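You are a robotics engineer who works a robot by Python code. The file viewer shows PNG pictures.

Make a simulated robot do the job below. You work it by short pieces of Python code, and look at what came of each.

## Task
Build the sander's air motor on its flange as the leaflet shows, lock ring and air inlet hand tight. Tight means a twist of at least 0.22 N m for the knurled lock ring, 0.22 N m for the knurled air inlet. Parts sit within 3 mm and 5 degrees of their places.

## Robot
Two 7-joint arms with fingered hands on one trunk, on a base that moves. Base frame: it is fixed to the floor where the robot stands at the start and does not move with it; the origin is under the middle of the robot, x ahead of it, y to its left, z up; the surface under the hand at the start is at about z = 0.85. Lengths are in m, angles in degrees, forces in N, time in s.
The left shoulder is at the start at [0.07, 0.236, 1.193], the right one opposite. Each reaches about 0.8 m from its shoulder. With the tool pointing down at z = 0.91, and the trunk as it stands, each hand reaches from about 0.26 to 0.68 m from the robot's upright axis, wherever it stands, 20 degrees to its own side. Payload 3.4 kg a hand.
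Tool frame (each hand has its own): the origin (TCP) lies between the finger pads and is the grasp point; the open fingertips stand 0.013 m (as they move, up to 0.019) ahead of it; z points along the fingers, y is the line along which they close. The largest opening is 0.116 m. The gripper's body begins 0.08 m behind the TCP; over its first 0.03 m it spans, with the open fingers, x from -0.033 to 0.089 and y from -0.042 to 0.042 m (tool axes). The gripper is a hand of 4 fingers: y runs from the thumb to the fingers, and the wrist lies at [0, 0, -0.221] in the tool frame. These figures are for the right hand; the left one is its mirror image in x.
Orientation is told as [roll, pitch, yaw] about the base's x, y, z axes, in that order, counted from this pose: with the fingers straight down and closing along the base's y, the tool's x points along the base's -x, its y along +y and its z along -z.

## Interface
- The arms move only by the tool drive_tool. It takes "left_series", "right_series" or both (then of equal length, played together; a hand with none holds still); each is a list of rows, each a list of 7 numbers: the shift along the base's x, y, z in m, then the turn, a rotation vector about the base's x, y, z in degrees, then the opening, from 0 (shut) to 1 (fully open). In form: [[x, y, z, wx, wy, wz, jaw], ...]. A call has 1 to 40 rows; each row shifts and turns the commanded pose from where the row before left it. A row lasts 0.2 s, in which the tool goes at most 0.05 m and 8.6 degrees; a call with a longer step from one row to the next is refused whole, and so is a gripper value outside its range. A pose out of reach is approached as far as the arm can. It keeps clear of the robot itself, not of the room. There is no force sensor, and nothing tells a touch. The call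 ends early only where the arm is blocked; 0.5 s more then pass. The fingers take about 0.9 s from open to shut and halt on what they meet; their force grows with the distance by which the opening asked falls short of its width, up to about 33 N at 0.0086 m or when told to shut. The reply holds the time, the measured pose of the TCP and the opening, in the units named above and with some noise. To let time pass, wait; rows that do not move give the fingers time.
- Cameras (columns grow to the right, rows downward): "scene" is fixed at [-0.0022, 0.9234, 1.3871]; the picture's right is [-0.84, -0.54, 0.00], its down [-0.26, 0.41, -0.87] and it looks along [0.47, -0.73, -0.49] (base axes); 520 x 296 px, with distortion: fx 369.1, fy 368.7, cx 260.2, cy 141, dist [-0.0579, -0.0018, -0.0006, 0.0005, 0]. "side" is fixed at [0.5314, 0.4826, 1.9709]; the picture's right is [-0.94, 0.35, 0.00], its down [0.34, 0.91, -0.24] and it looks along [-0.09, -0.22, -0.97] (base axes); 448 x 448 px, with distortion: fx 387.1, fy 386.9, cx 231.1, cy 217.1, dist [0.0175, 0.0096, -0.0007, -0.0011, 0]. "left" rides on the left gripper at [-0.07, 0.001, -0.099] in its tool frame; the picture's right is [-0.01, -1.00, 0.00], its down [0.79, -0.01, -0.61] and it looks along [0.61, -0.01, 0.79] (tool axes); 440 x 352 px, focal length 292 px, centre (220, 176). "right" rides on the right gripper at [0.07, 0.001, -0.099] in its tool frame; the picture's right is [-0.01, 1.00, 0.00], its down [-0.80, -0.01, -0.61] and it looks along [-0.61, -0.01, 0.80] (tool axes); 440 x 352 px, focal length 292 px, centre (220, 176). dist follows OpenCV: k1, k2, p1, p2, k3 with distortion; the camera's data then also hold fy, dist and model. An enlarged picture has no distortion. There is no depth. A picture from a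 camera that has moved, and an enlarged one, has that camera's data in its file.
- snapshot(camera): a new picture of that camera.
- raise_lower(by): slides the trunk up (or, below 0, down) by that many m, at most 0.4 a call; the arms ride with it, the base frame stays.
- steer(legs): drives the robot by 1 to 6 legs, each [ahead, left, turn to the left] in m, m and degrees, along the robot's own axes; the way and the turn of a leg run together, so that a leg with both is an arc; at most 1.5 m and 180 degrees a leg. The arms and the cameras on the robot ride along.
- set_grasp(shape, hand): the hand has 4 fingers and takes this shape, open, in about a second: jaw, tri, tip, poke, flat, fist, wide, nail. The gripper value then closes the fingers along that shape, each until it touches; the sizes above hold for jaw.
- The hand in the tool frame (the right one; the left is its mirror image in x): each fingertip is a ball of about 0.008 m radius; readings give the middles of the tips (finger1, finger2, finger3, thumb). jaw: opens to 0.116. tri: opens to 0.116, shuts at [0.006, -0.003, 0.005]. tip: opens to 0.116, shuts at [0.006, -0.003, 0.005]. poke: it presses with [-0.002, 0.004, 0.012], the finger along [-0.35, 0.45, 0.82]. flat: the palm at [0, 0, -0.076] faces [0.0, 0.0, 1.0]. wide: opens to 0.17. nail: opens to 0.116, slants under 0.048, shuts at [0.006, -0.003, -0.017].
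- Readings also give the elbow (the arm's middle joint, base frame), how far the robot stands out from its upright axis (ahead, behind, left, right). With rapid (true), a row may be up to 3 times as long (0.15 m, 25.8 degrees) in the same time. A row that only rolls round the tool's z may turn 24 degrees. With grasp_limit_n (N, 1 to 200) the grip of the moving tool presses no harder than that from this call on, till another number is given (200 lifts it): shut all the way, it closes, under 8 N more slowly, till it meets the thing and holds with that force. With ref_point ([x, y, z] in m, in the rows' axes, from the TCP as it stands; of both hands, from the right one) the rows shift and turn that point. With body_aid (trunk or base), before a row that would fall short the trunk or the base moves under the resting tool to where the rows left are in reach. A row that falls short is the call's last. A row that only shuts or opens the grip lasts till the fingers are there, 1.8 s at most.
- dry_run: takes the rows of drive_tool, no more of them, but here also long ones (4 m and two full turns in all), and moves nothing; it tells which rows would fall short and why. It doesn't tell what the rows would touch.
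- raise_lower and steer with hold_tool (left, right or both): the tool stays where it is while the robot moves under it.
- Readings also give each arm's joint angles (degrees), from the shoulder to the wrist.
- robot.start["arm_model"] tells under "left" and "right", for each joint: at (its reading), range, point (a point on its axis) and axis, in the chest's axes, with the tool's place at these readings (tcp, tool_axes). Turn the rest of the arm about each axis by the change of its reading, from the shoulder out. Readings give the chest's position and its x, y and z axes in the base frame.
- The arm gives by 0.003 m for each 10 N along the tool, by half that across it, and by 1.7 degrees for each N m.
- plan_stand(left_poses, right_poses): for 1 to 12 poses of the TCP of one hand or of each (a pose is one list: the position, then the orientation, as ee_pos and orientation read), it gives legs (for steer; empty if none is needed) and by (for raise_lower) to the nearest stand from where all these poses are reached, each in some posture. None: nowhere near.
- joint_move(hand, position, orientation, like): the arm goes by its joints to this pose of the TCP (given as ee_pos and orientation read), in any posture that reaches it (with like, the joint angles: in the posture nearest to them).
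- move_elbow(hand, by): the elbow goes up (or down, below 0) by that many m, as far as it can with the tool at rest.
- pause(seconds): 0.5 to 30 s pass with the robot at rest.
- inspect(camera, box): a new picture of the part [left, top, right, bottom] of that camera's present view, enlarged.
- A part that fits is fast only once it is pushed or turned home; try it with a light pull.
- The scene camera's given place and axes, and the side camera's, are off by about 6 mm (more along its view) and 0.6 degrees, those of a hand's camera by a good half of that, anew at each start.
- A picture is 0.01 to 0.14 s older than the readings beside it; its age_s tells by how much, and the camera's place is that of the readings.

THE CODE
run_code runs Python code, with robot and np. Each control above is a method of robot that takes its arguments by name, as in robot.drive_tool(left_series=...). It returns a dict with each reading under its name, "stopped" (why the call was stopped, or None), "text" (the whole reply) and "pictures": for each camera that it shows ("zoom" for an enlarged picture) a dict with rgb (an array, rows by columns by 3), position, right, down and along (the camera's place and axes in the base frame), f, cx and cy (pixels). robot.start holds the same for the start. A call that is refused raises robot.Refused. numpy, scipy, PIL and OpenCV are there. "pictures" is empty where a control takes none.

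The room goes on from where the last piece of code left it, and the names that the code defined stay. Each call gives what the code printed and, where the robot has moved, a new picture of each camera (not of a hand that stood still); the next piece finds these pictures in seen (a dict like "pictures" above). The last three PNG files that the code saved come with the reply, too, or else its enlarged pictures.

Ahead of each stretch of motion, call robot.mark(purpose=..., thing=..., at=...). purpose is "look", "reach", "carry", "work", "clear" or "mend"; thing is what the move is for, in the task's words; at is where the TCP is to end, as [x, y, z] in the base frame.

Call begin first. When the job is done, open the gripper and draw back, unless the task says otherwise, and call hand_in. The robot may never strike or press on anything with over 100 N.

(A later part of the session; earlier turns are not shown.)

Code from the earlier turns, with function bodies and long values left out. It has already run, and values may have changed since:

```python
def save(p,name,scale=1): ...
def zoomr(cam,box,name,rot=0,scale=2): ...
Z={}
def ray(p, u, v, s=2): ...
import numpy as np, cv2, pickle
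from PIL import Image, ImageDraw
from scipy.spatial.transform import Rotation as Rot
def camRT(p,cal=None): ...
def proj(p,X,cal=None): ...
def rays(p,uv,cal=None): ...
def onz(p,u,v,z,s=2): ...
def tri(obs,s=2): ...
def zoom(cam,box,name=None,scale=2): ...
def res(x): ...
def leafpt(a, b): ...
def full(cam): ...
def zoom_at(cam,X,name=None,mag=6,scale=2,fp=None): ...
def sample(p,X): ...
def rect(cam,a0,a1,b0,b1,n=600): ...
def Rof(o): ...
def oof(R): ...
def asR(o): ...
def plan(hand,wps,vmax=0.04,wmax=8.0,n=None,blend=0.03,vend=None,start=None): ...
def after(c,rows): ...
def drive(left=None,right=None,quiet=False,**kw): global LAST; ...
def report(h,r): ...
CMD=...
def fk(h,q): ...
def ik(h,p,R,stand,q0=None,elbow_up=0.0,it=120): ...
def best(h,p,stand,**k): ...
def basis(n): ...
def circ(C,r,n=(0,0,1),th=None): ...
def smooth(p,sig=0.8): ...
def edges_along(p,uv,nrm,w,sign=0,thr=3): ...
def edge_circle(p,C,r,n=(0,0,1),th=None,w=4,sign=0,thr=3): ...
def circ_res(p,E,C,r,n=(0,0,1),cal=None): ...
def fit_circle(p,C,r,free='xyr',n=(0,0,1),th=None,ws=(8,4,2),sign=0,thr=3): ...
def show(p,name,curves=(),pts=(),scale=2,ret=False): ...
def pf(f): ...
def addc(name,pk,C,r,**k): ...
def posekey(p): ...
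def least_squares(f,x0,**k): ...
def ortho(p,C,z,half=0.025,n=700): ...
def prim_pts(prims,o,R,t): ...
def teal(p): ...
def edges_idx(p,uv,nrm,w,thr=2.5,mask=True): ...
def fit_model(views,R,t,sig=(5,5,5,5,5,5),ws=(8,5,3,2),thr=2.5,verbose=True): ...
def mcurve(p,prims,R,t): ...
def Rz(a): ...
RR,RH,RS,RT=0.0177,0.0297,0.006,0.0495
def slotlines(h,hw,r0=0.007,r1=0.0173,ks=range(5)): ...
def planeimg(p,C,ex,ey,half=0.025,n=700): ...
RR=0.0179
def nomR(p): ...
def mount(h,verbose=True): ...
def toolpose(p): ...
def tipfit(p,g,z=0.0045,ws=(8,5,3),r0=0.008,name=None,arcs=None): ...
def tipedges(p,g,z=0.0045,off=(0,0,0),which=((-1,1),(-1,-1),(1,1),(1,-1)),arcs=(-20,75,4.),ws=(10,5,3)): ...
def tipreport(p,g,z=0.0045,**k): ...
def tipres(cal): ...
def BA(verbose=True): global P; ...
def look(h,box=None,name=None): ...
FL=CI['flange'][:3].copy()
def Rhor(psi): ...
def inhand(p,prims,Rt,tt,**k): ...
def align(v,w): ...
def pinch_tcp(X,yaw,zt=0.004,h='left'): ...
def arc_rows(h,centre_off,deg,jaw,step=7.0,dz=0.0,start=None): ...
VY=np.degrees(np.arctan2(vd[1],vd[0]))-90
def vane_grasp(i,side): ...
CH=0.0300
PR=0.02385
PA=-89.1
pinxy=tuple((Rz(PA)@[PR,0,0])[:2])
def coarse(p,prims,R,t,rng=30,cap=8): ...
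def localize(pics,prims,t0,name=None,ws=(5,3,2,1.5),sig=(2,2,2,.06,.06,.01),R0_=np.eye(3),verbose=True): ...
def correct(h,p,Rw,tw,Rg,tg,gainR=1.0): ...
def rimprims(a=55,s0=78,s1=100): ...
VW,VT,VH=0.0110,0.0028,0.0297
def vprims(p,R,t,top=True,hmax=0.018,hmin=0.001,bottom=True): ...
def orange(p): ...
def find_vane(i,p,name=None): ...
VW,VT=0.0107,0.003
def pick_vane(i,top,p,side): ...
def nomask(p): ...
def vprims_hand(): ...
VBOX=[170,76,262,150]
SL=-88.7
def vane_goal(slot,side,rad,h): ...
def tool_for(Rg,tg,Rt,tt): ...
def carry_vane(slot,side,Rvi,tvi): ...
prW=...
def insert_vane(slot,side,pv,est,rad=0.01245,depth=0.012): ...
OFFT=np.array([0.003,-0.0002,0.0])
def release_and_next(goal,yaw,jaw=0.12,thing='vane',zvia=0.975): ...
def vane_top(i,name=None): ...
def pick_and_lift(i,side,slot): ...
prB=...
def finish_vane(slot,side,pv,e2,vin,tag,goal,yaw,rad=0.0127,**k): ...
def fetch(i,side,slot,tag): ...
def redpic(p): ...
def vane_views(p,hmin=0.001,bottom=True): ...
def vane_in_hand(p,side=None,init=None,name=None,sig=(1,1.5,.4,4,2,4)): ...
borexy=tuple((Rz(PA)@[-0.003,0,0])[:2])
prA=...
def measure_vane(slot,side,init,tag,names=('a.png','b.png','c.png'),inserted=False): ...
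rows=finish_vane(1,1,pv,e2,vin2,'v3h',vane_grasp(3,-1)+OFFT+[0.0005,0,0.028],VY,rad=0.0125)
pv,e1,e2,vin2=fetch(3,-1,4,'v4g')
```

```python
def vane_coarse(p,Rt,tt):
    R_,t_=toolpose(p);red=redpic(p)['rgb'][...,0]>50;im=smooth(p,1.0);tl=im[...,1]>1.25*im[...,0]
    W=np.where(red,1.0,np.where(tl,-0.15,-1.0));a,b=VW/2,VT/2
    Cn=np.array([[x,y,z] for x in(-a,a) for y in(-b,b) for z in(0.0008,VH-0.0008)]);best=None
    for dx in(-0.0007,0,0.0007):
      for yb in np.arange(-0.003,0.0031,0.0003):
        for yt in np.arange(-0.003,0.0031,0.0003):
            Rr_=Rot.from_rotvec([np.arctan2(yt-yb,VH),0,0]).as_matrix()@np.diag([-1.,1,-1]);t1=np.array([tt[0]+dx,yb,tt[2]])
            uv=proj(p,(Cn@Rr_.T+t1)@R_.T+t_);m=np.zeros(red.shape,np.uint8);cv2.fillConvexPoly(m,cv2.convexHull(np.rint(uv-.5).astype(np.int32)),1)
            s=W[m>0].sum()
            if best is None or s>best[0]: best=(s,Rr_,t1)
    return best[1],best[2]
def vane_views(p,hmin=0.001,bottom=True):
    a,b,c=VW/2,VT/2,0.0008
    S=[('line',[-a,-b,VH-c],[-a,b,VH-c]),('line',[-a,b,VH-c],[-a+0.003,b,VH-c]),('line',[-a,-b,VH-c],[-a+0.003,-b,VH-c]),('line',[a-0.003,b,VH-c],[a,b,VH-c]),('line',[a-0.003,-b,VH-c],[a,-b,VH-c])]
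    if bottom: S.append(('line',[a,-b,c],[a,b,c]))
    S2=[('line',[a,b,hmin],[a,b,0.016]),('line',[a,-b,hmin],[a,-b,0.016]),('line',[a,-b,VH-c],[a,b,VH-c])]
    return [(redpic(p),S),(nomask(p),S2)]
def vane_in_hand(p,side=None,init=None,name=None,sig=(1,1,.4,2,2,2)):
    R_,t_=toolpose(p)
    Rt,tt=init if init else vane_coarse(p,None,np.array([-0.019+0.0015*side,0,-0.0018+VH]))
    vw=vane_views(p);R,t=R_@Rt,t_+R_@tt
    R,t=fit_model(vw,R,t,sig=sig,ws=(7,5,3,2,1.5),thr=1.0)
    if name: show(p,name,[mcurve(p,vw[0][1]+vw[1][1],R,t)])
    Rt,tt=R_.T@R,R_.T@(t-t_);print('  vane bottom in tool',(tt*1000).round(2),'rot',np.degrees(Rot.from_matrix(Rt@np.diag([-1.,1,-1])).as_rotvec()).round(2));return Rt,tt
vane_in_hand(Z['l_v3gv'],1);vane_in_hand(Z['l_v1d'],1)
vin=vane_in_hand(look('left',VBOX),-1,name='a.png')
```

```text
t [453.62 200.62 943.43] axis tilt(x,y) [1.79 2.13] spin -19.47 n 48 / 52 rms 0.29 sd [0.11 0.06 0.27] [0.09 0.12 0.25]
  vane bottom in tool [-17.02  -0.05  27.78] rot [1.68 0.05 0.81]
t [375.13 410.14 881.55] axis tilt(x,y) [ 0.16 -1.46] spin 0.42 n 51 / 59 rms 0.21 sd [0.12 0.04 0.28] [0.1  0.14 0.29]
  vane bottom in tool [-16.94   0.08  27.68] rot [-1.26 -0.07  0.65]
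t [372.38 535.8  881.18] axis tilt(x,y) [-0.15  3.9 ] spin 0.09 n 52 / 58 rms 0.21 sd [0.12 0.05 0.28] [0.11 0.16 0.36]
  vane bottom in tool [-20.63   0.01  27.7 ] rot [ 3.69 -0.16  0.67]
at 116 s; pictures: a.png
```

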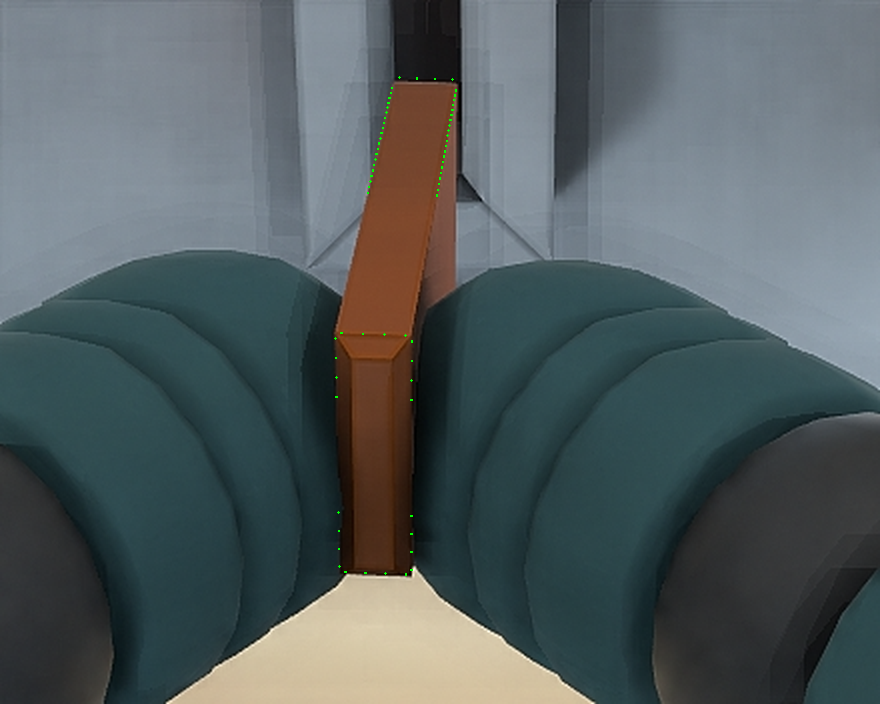

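```python
r=carry_vane(4,-1,*vin)
pv,e1,e2,vin2=measure_vane(4,-1,vin,'v4g')
```

```text
16 every row is in reach
left t 120.9 cmd [0.4127 0.1914 0.9727] [ 3.62 -0.05 19.97] 0.0 | read [0.4077, 0.1914, 0.9711] [3.7, 0.1, 20.0] gap 0.0 q [82.3, 27.9, -83.7, 114.1, -94.2, 98.7, 15.8]
   cmd-actual [4.04 0.34 1.19]
   radial,lateral,height [15.02  0.65  4.09] rot(slot frame) [ 0.03 -0.06  0.04]
t [427.08 200.   943.84] axis tilt(x,y) [ 1.05 -1.31] spin 18.82 n 61 / 67 rms 0.25 sd [0.05 0.08 0.06] [0.19 0.13 0.33]
   radial,lateral,height [15.2   0.35  4.15] rot(slot frame) [-1.58 -0.57 -0.49]
at 121 s; pictures: scene, left, side, b.png, a.png, c.png
```

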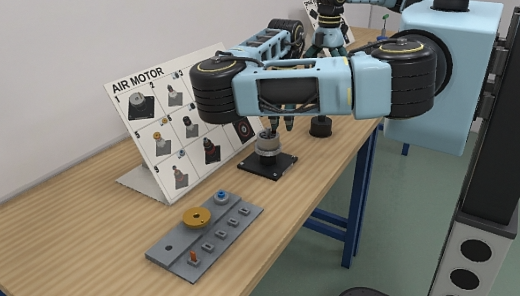

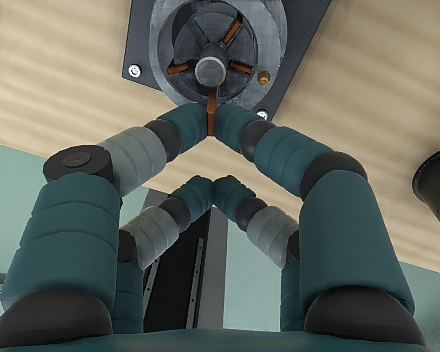

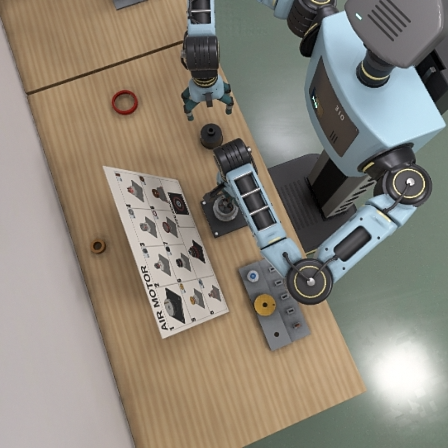

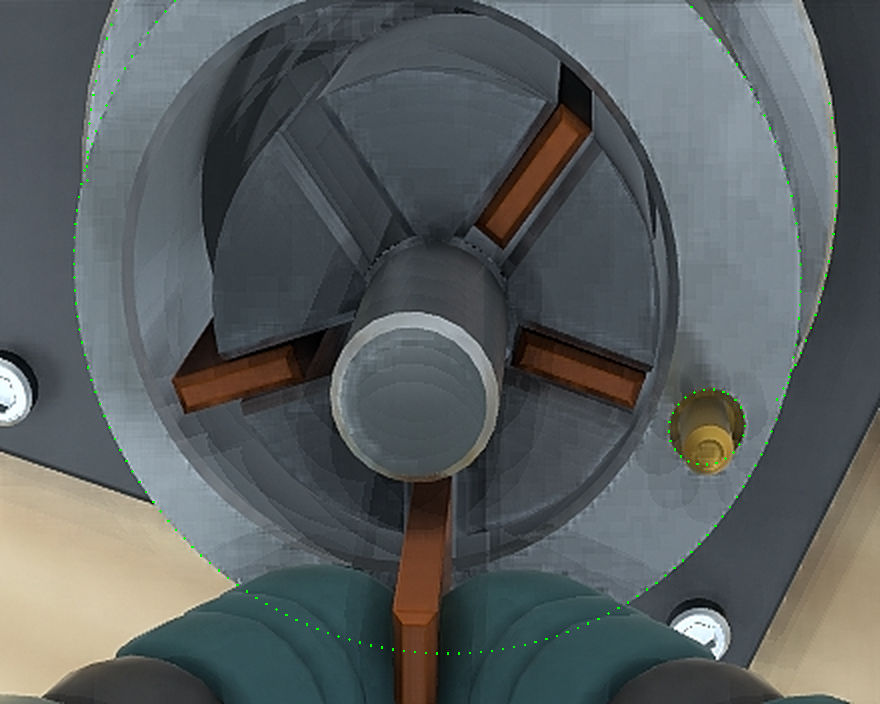

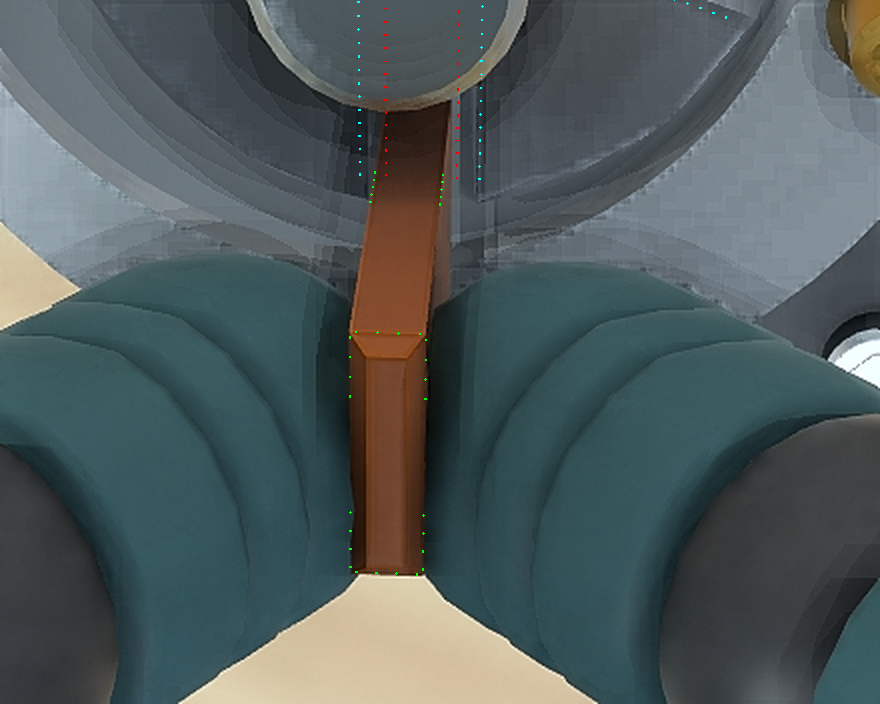

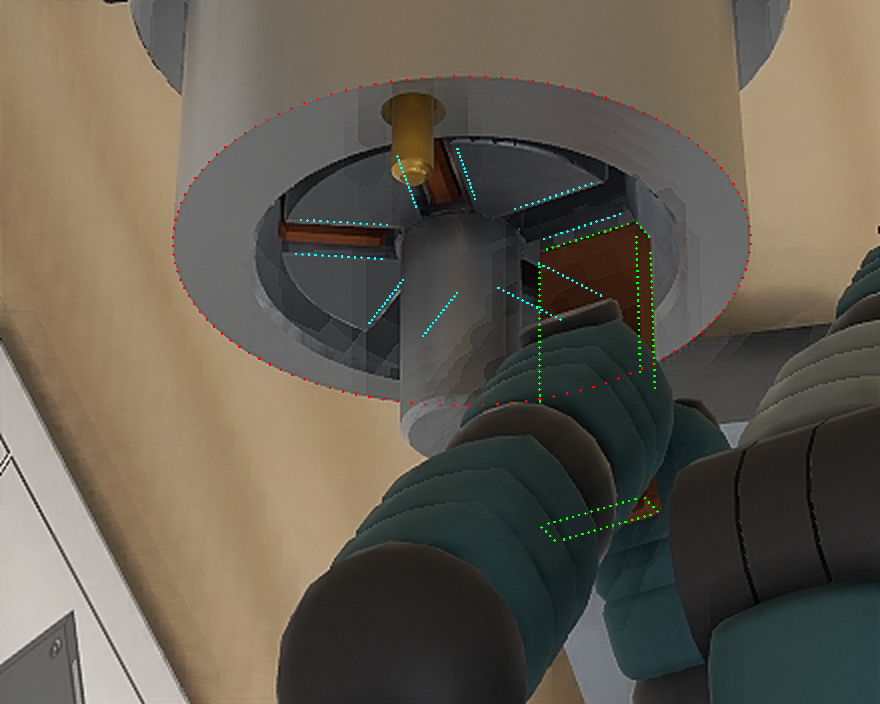

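```python
rows=finish_vane(4,-1,pv,e2,vin2,'v4h',vane_grasp(4,1)+OFFT+[0.0008,0.0005,0.028],VY,rad=0.0124)
```

```text
left t 123.0 cmd [0.4148 0.1931 0.9564] [ 2.03 -0.59 20.47] 0.0 | read [0.4097, 0.1934, 0.9555] [2.1, -0.7, 20.4] gap 0.0 q [80.6, 29.6, -84.9, 115.4, -97.3, 96.0, 15.5]
   cmd-actual [ 3.33 -0.41  0.02]
   radial,lateral,height [ 11.39  -0.36 -10.76] rot(slot frame) [ 0.1   0.2  -0.17]
t [430.48 201.93 928.87] axis tilt(x,y) [-0.38  0.01] spin 19.1 n 13 / 16 rms 0.22 sd [0.49 0.49 0.49] [0.94 0.76 0.3 ]
   radial,lateral,height [ 11.35  -0.34 -10.82] rot(slot frame) [ 0.13  0.35 -0.2 ]
top moved in hand 0.07 height -10.8
15 every row is in reach
at 124 s; pictures: scene, left, side, b.png, a.png, c.png
```

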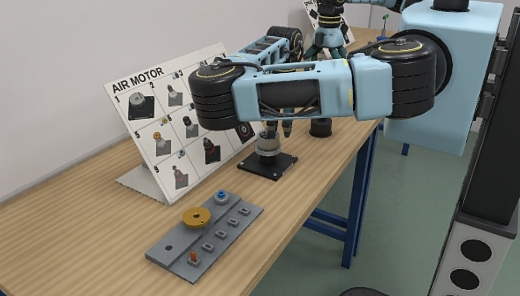

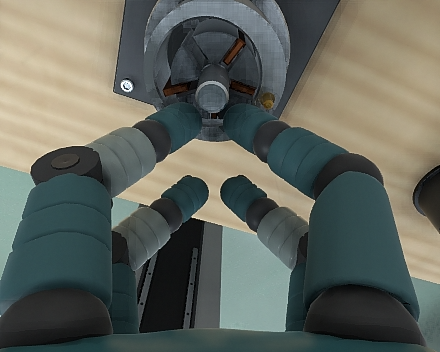

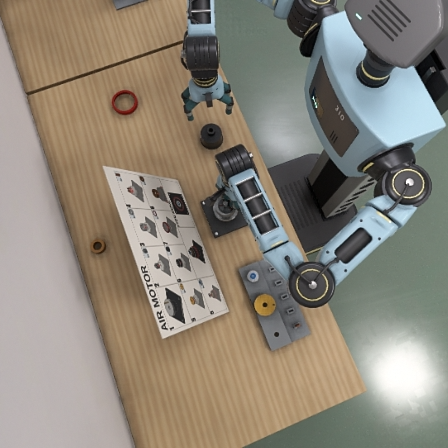

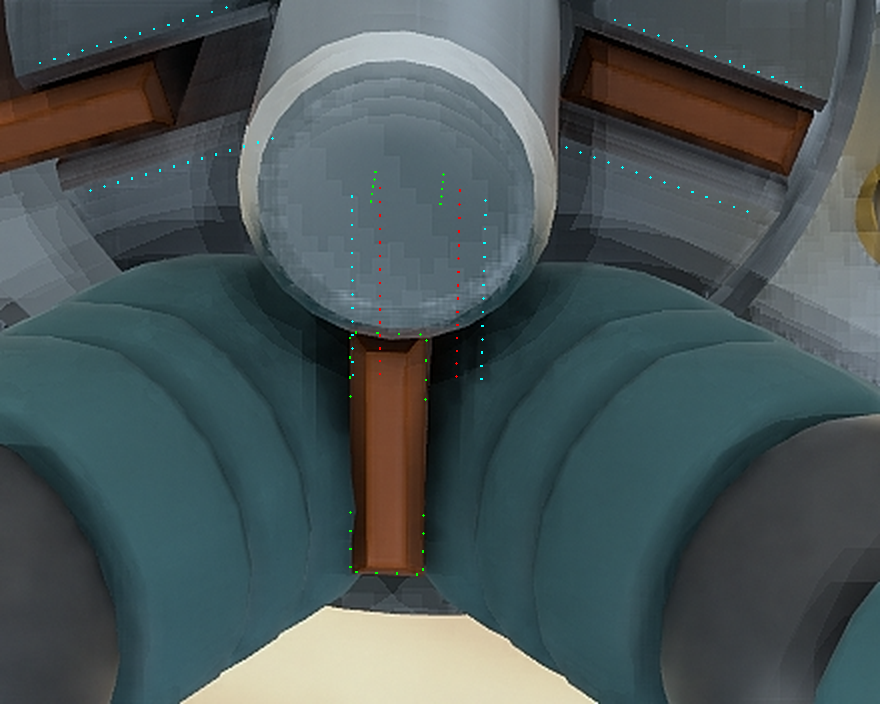

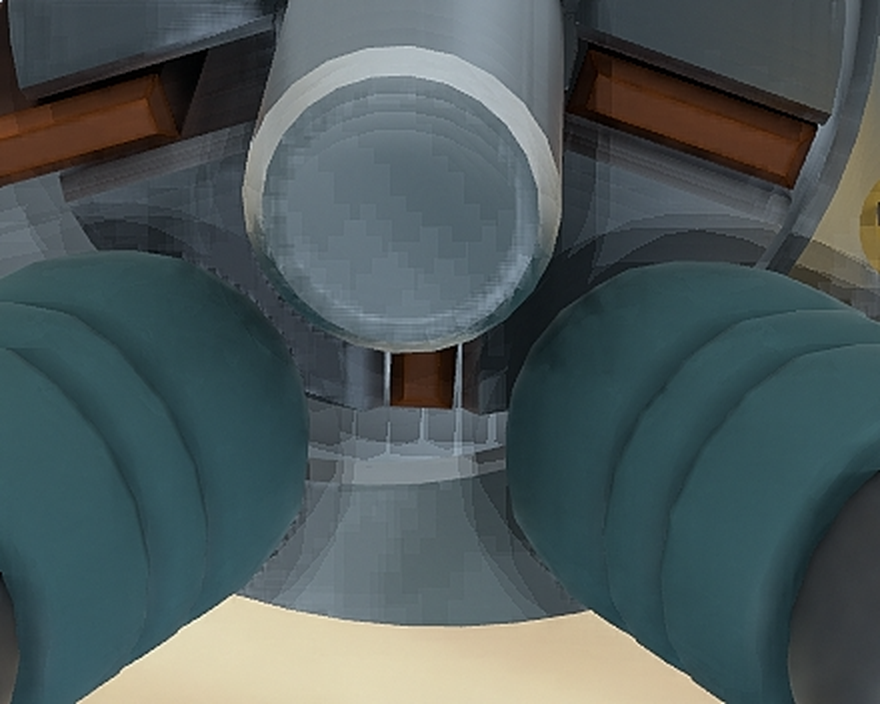

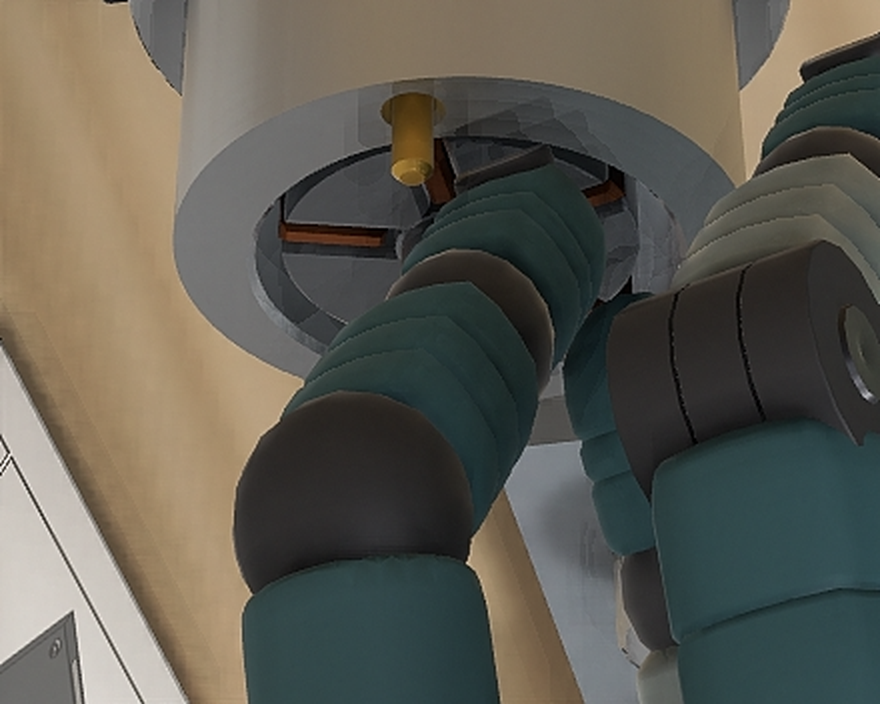

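```python
p=look('left',[135,0,295,128]);localize([p],prB[:3]+[('circ',CH,0.00312,0,359,pinxy)],FL,'a.png')
R_,t_=toolpose(p);off=CMD['left']['p']-t_;print(off*1000,oof(R_))
Y0=14.0
G=pinch_tcp(FL+[0,0,0.0445],Y0)+off
Rg=Rof([0,-0.1,Y0])
robot.mark(purpose='mend',thing='vane',at=list(map(float,G-off)))
p0=CMD['left']['p']
rows=plan('left',[(p0+[0,0,0.003],None,0.19),(G,Rg,0.19)],vmax=0.008,wmax=4,blend=0.002)
rot=arc_rows('left',Rof([0,0,Y0])@[-0.019,0,0],146,0.0,step=8)
t=robot.dry_run(left_series=rows+rot)['text'].split('\n')[0];print(len(rows),len(rot),t)
if t.startswith('every row'):
    r=drive(rows)
    p=look('left',[125,20,305,164]);localize([p],prA,FL,'b.png');R_,t_=toolpose(p);print('shaft in tool',R_.T@(FL+[0,0,0.0445]-t_)*1000)
```

```text
t [439.78 205.17 910.12] axis tilt(x,y) [-0.01 -0.01] spin -0.0 n 140 / 148 rms 0.26 sd [0.03 0.02 0.06] [0.05 0.06 0.01]
  dpose [ 1.55  0.2  -0.14] [-0.01  0.01  0.  ]
[ 2.955  -0.7577  0.2771] [ 1.9768 -0.5518 20.3609]
4 20 every row is in reach
left t 125.3 cmd [0.4258 0.2    0.9588] [-0.  -0.1 14. ] 0.19 | read [0.4221, 0.2, 0.9595] [-0.1, -0.1, 14.3] gap 0.0221 q [80.5, 32.5, -83.9, 115.2, -97.1, 94.1, 6.2]
t [441.77 205.66 909.31] axis tilt(x,y) [-0.01  0.01] spin 0.0 n 171 / 178 rms 0.26 sd [0.03 0.03 0.16] [0.05 0.05 0.01]
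  dpose [-0.44 -0.34  0.68] [ 0.01  0.01 -0.  ]
shaft in tool [-19.2484  -0.558    4.7315]
at 125 s; pictures: scene, left, side, a.png, b.png
```

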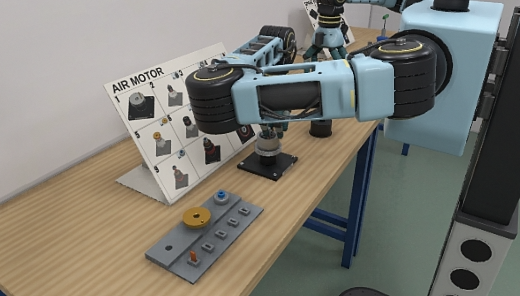

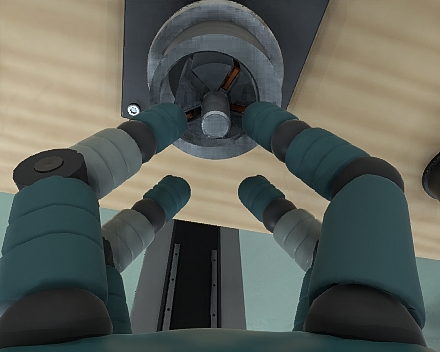

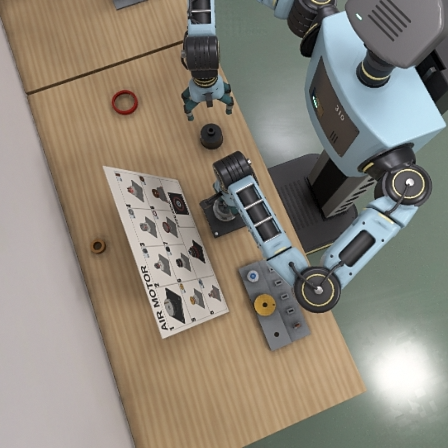

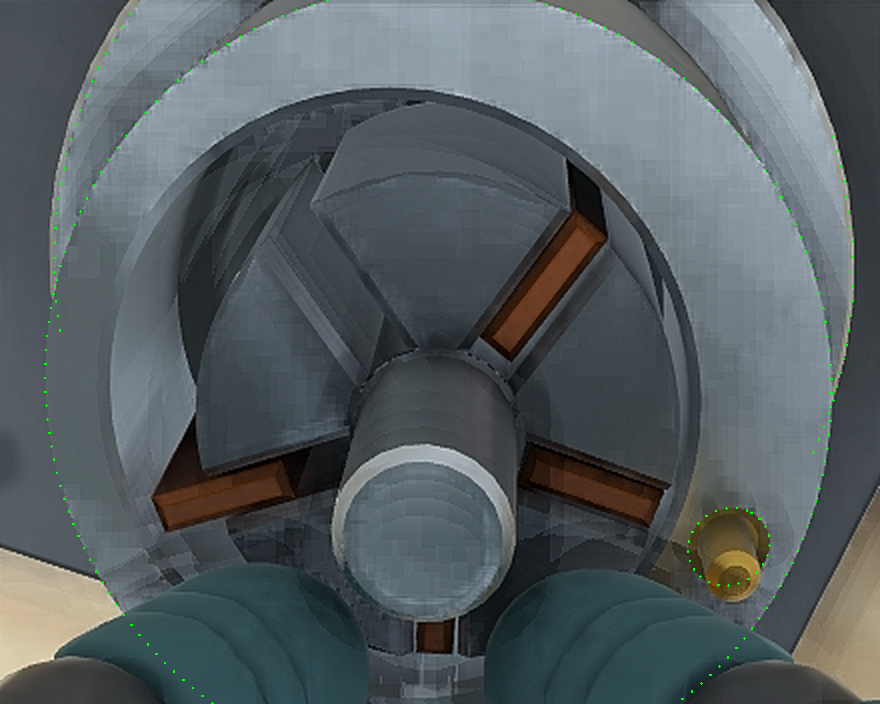

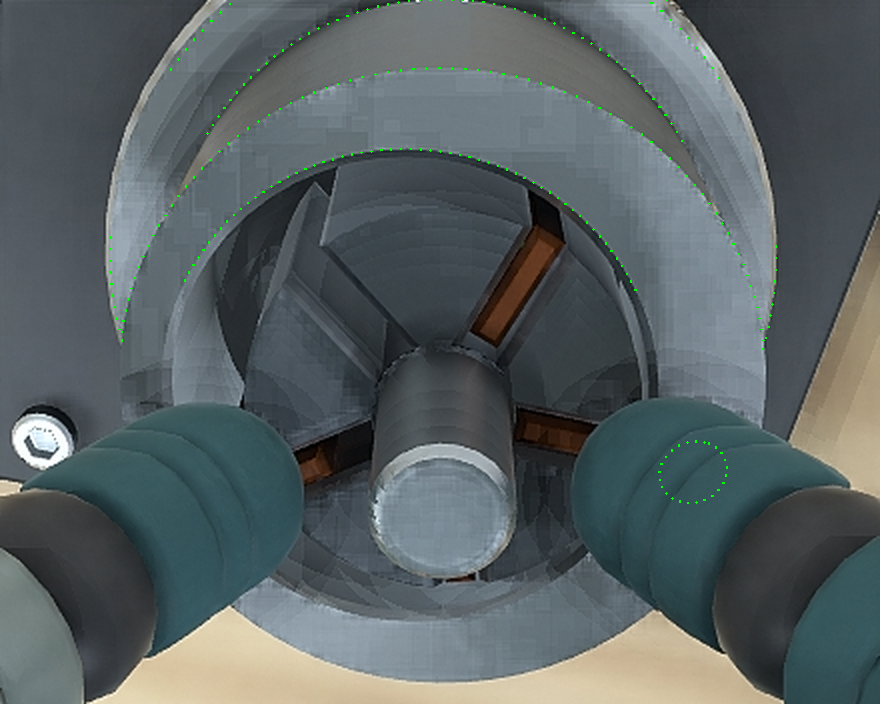

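```python
rows=[[0.0003,-0.0004,-0.0017,0,0,0,0.15],[0,0,0,0,0,0,0.0]]+arc_rows('left',Rof([0,0,Y0])@[-0.019,0,0],90,0.0,step=8)
r=drive(rows,grasp_limit_n=10)
p=look('left',[125,20,305,164]);localize([p],prA,FL,'a.png');R_,t_=toolpose(p);print('shaft in tool',R_.T@(FL+[0,0,0.0435]-t_)*1000)
pr_=zoom_at('right',FL+[0,0,0.04],'b.png')
Image.fromarray(ortho(p,FL,FL[2]+RH,half=0.032,n=800)).save('c.png')
```

```text
left t 129.1 cmd [0.4492 0.1858 0.9571] [  0.   -0.1 104. ] 0.0 | read [0.4461, 0.1849, 0.9579] [0.1, -0.2, 103.9] gap 0.0103 q [77.3, 27.6, -80.4, 107.9, -99.7, 97.0, 92.6]
t [439.92 202.32 909.51] axis tilt(x,y) [-0.04  0.03] spin 0.0 n 205 / 211 rms 0.23 sd [0.03 0.03 0.11] [0.04 0.05 0.01]
  dpose [1.5  2.97 0.51] [ 0.03  0.04 -0.  ]
shaft in tool [-19.4316  -0.4488   3.7738]
at 129 s; pictures: scene, left, side, a.png, b.png, c.png
```

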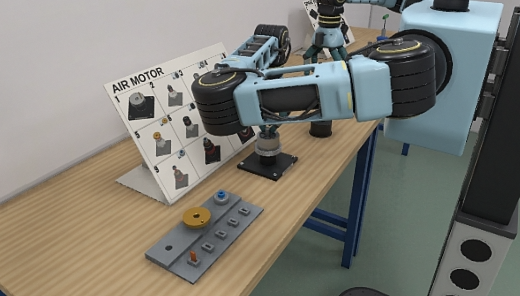

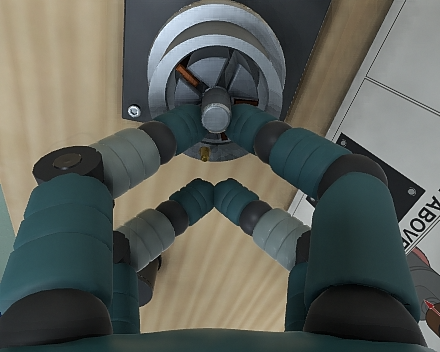

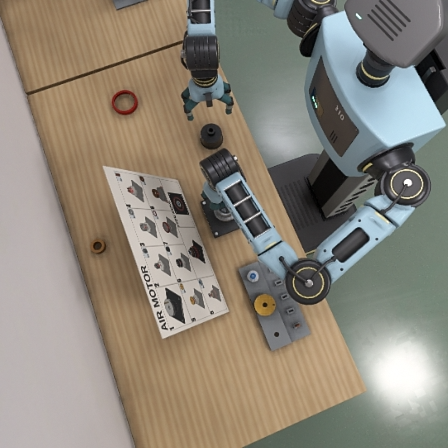

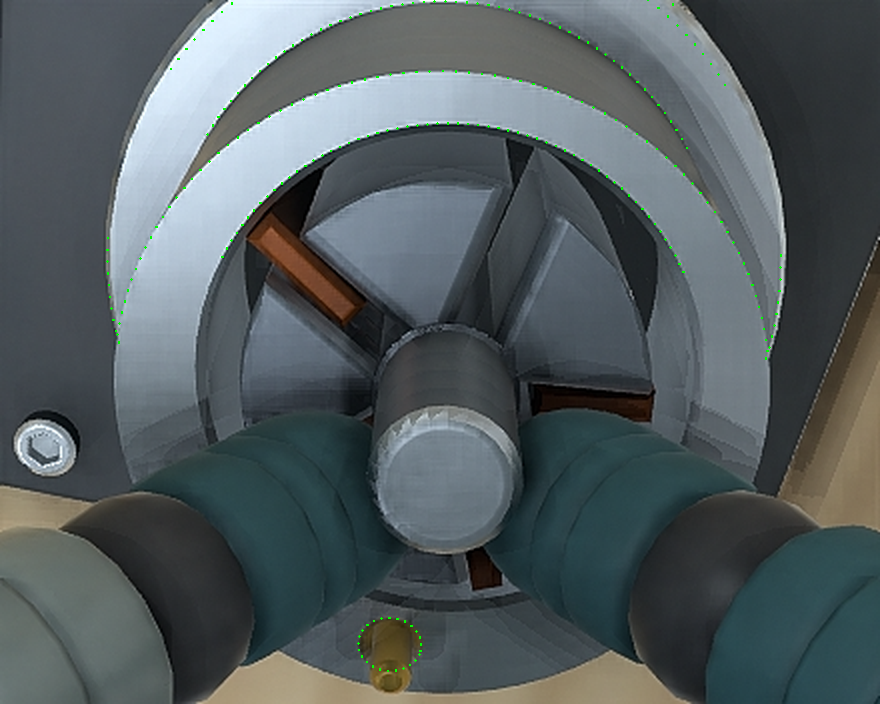

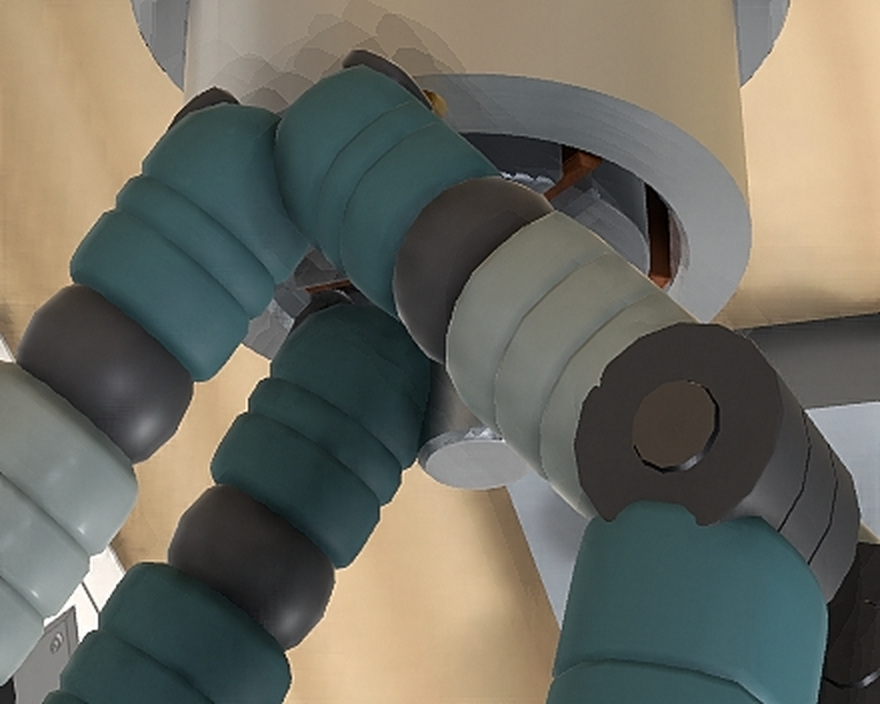

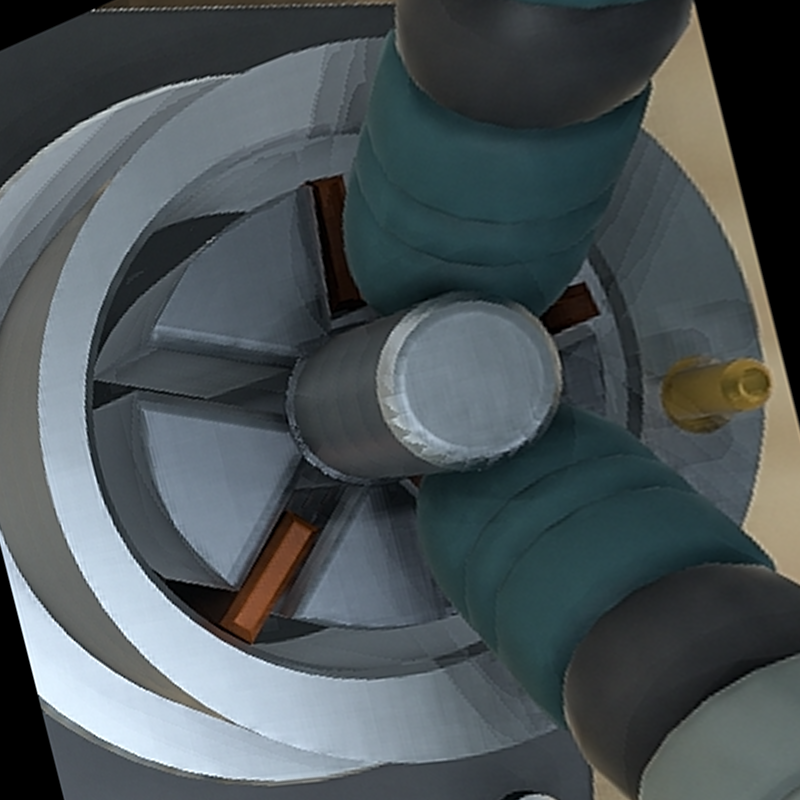

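```python
r=drive([[0,0,0,0,0,0,0.19]])
p=look('left',[125,15,305,159]);localize([p],prA,FL,'a.png');R_,t_=toolpose(p);print('shaft in tool',R_.T@(FL+[0,0,0.0435]-t_)*1000,(CMD['left']['p']-t_)*1000)
pr_=zoom_at('right',FL+[0,0,0.04],'b.png');Z['l_m1']=p
Image.fromarray(ortho(p,FL,FL[2]+RH,half=0.032,n=800)).save('c.png')
```

```text
left t 130.6 cmd [0.4492 0.1858 0.9571] [  0.   -0.1 104. ] 0.19 | read [0.445, 0.1862, 0.9563] [0.0, -0.2, 103.8] gap 0.0215 q [77.2, 27.7, -80.4, 107.9, -99.8, 96.9, 92.5]
t [438.82 202.83 910.31] axis tilt(x,y) [-0.04  0.07] spin 0.0 n 213 / 222 rms 0.23 sd [0.03 0.03 0.12] [0.04 0.05 0.01]
  dpose [ 2.59  2.34 -0.25] [ 0.07  0.04 -0.  ]
shaft in tool [-18.7432  -0.3334   3.1855] [ 3.6923 -1.3133  0.398 ]
at 131 s; pictures: scene, left, side, a.png, b.png, c.png
```

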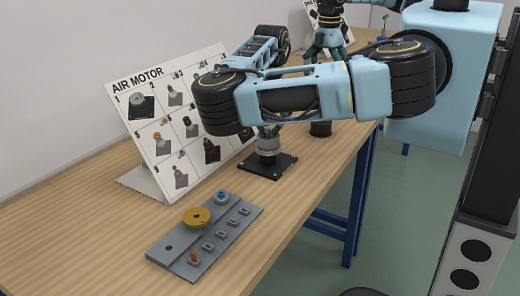

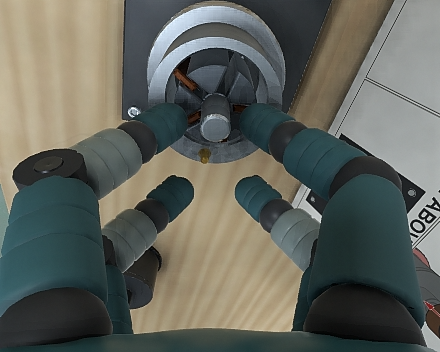

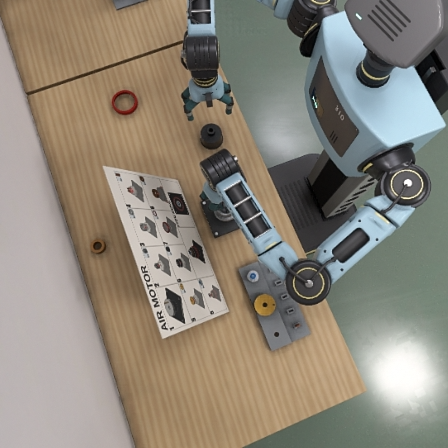

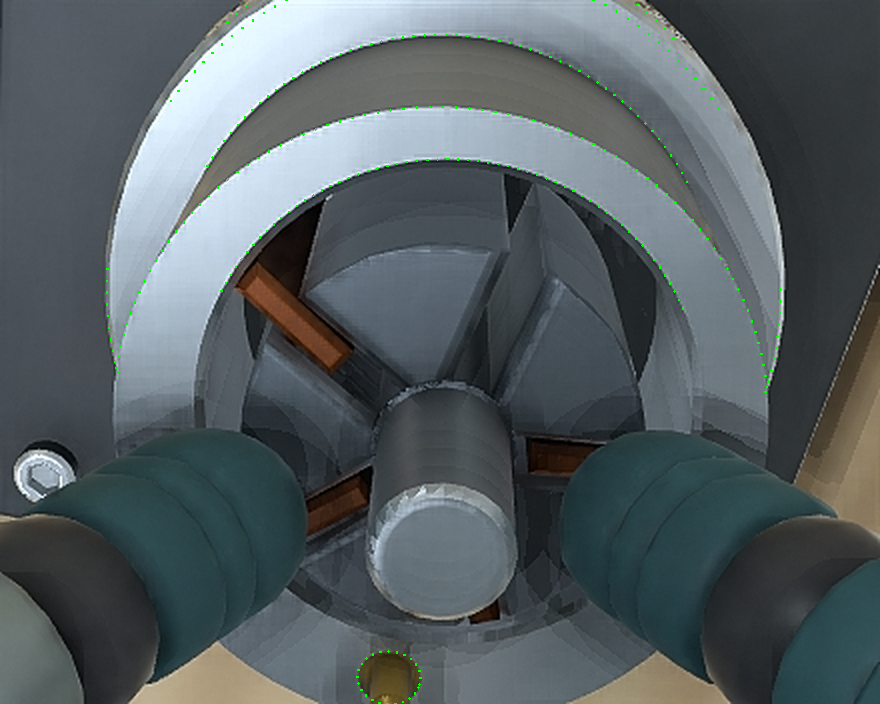

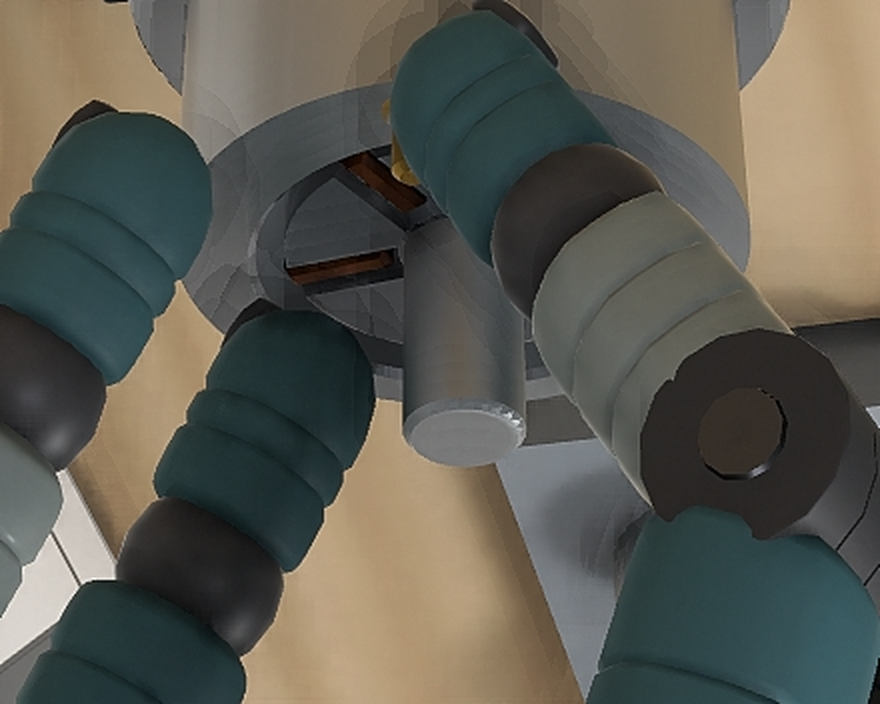

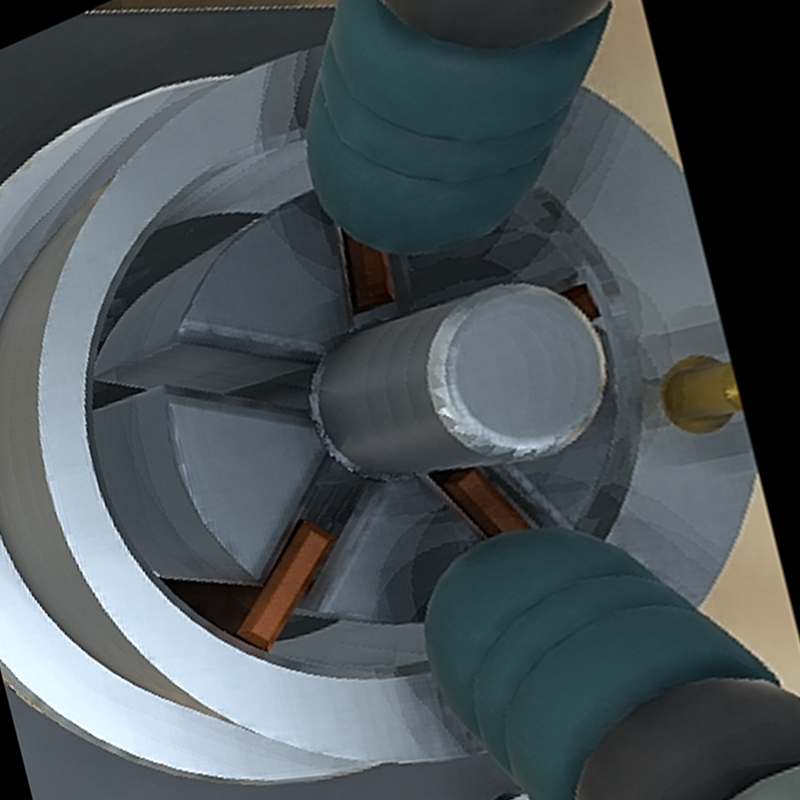

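```python
def polar(p,u,v,z,s=2):
    X=onz(p,u,v,z,s)-FL;return np.round([np.linalg.norm(X[:2])*1000,np.degrees(np.arctan2(X[1],X[0]))%360],2)
pb=Z['l_v4gb'];zt=FL[2]+VH-0.0008
print('before',[polar(pb,u,v,zt) for u,v in[(173,380),(184,414),(292,344),(304,378)]])
p=look('left',[115,0,315,160]);Z['l_m2']=p
localize([p],rimprims(50,70,98),FL)
prc2=[('arc',0,0.029,-55,55),('arc',CH,0.029,-95,95),('arc',CH,0.0223,-70,70,(-0.003,0)),('circ',CH,0.00312,0,359,(PR,0))]
Rc,tc=fit_model([(p,prc2)],Rz(PA),FL+[0.0005,0,0],sig=(1.5,1.5,.3,.1,.1,3),ws=(8,5,3,2));print('cyl',(tc-FL)*1000)
Rro,tro=fit_model([(p,[('arc',RH,RR,-80,80),('arc',RT-0.001,RS,0,359)]+slotlines(RH,0.003,0.008,0.017,ks=[2,3]))],Rz(-64),FL,sig=(.5,.5,.5,.5,.5,3),ws=(5,3,2));print('rotor',(tro-FL)*1000)
show(p,'a.png',[mcurve(p,rimprims(50,70,98),np.eye(3),FL),mcurve(p,prc2,Rc,tc),mcurve(p,slotlines(RH,0.003),Rro,tro)])
q=look('left',[160,55,234,114],'b.png');q['dpose']=p['dpose']
Image.fromarray(ortho(q,FL+Rz(152)@[0.017,0,0],zt,half=0.012,n=800)).save('c.png')
```

```text
before [array([ 22.62, 123.34]), array([ 22.83, 130.6 ]), array([ 12.  , 120.04]), array([ 11.99, 133.68])]
t [438.77 203.53 911.31] axis tilt(x,y) [-0.   -0.02] spin -0.0 n 95 / 102 rms 0.28 sd [0.03 0.03 0.2 ] [0.06 0.06 0.01]
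  dpose [ 2.53  1.87 -1.33] [-0.02  0.   -0.  ]
t [441.35 204.67 909.18] axis tilt(x,y) [-0.07  0.11] spin -89.0 n 228 / 232 rms 0.2 sd [0.03 0.03 0.11] [0.05 0.07 0.14]
cyl [ 0.0422 -0.6869 -0.8123]
t [441.19 205.72 909.76] axis tilt(x,y) [ 0.12 -0.24] spin -62.73 n 101 / 124 rms 0.32 sd [0.12 0.13 0.19] [0.21 0.18 0.24]
rotor [-0.1163  0.365  -0.2276]
at 131 s; pictures: a.png, b.png, c.png
```

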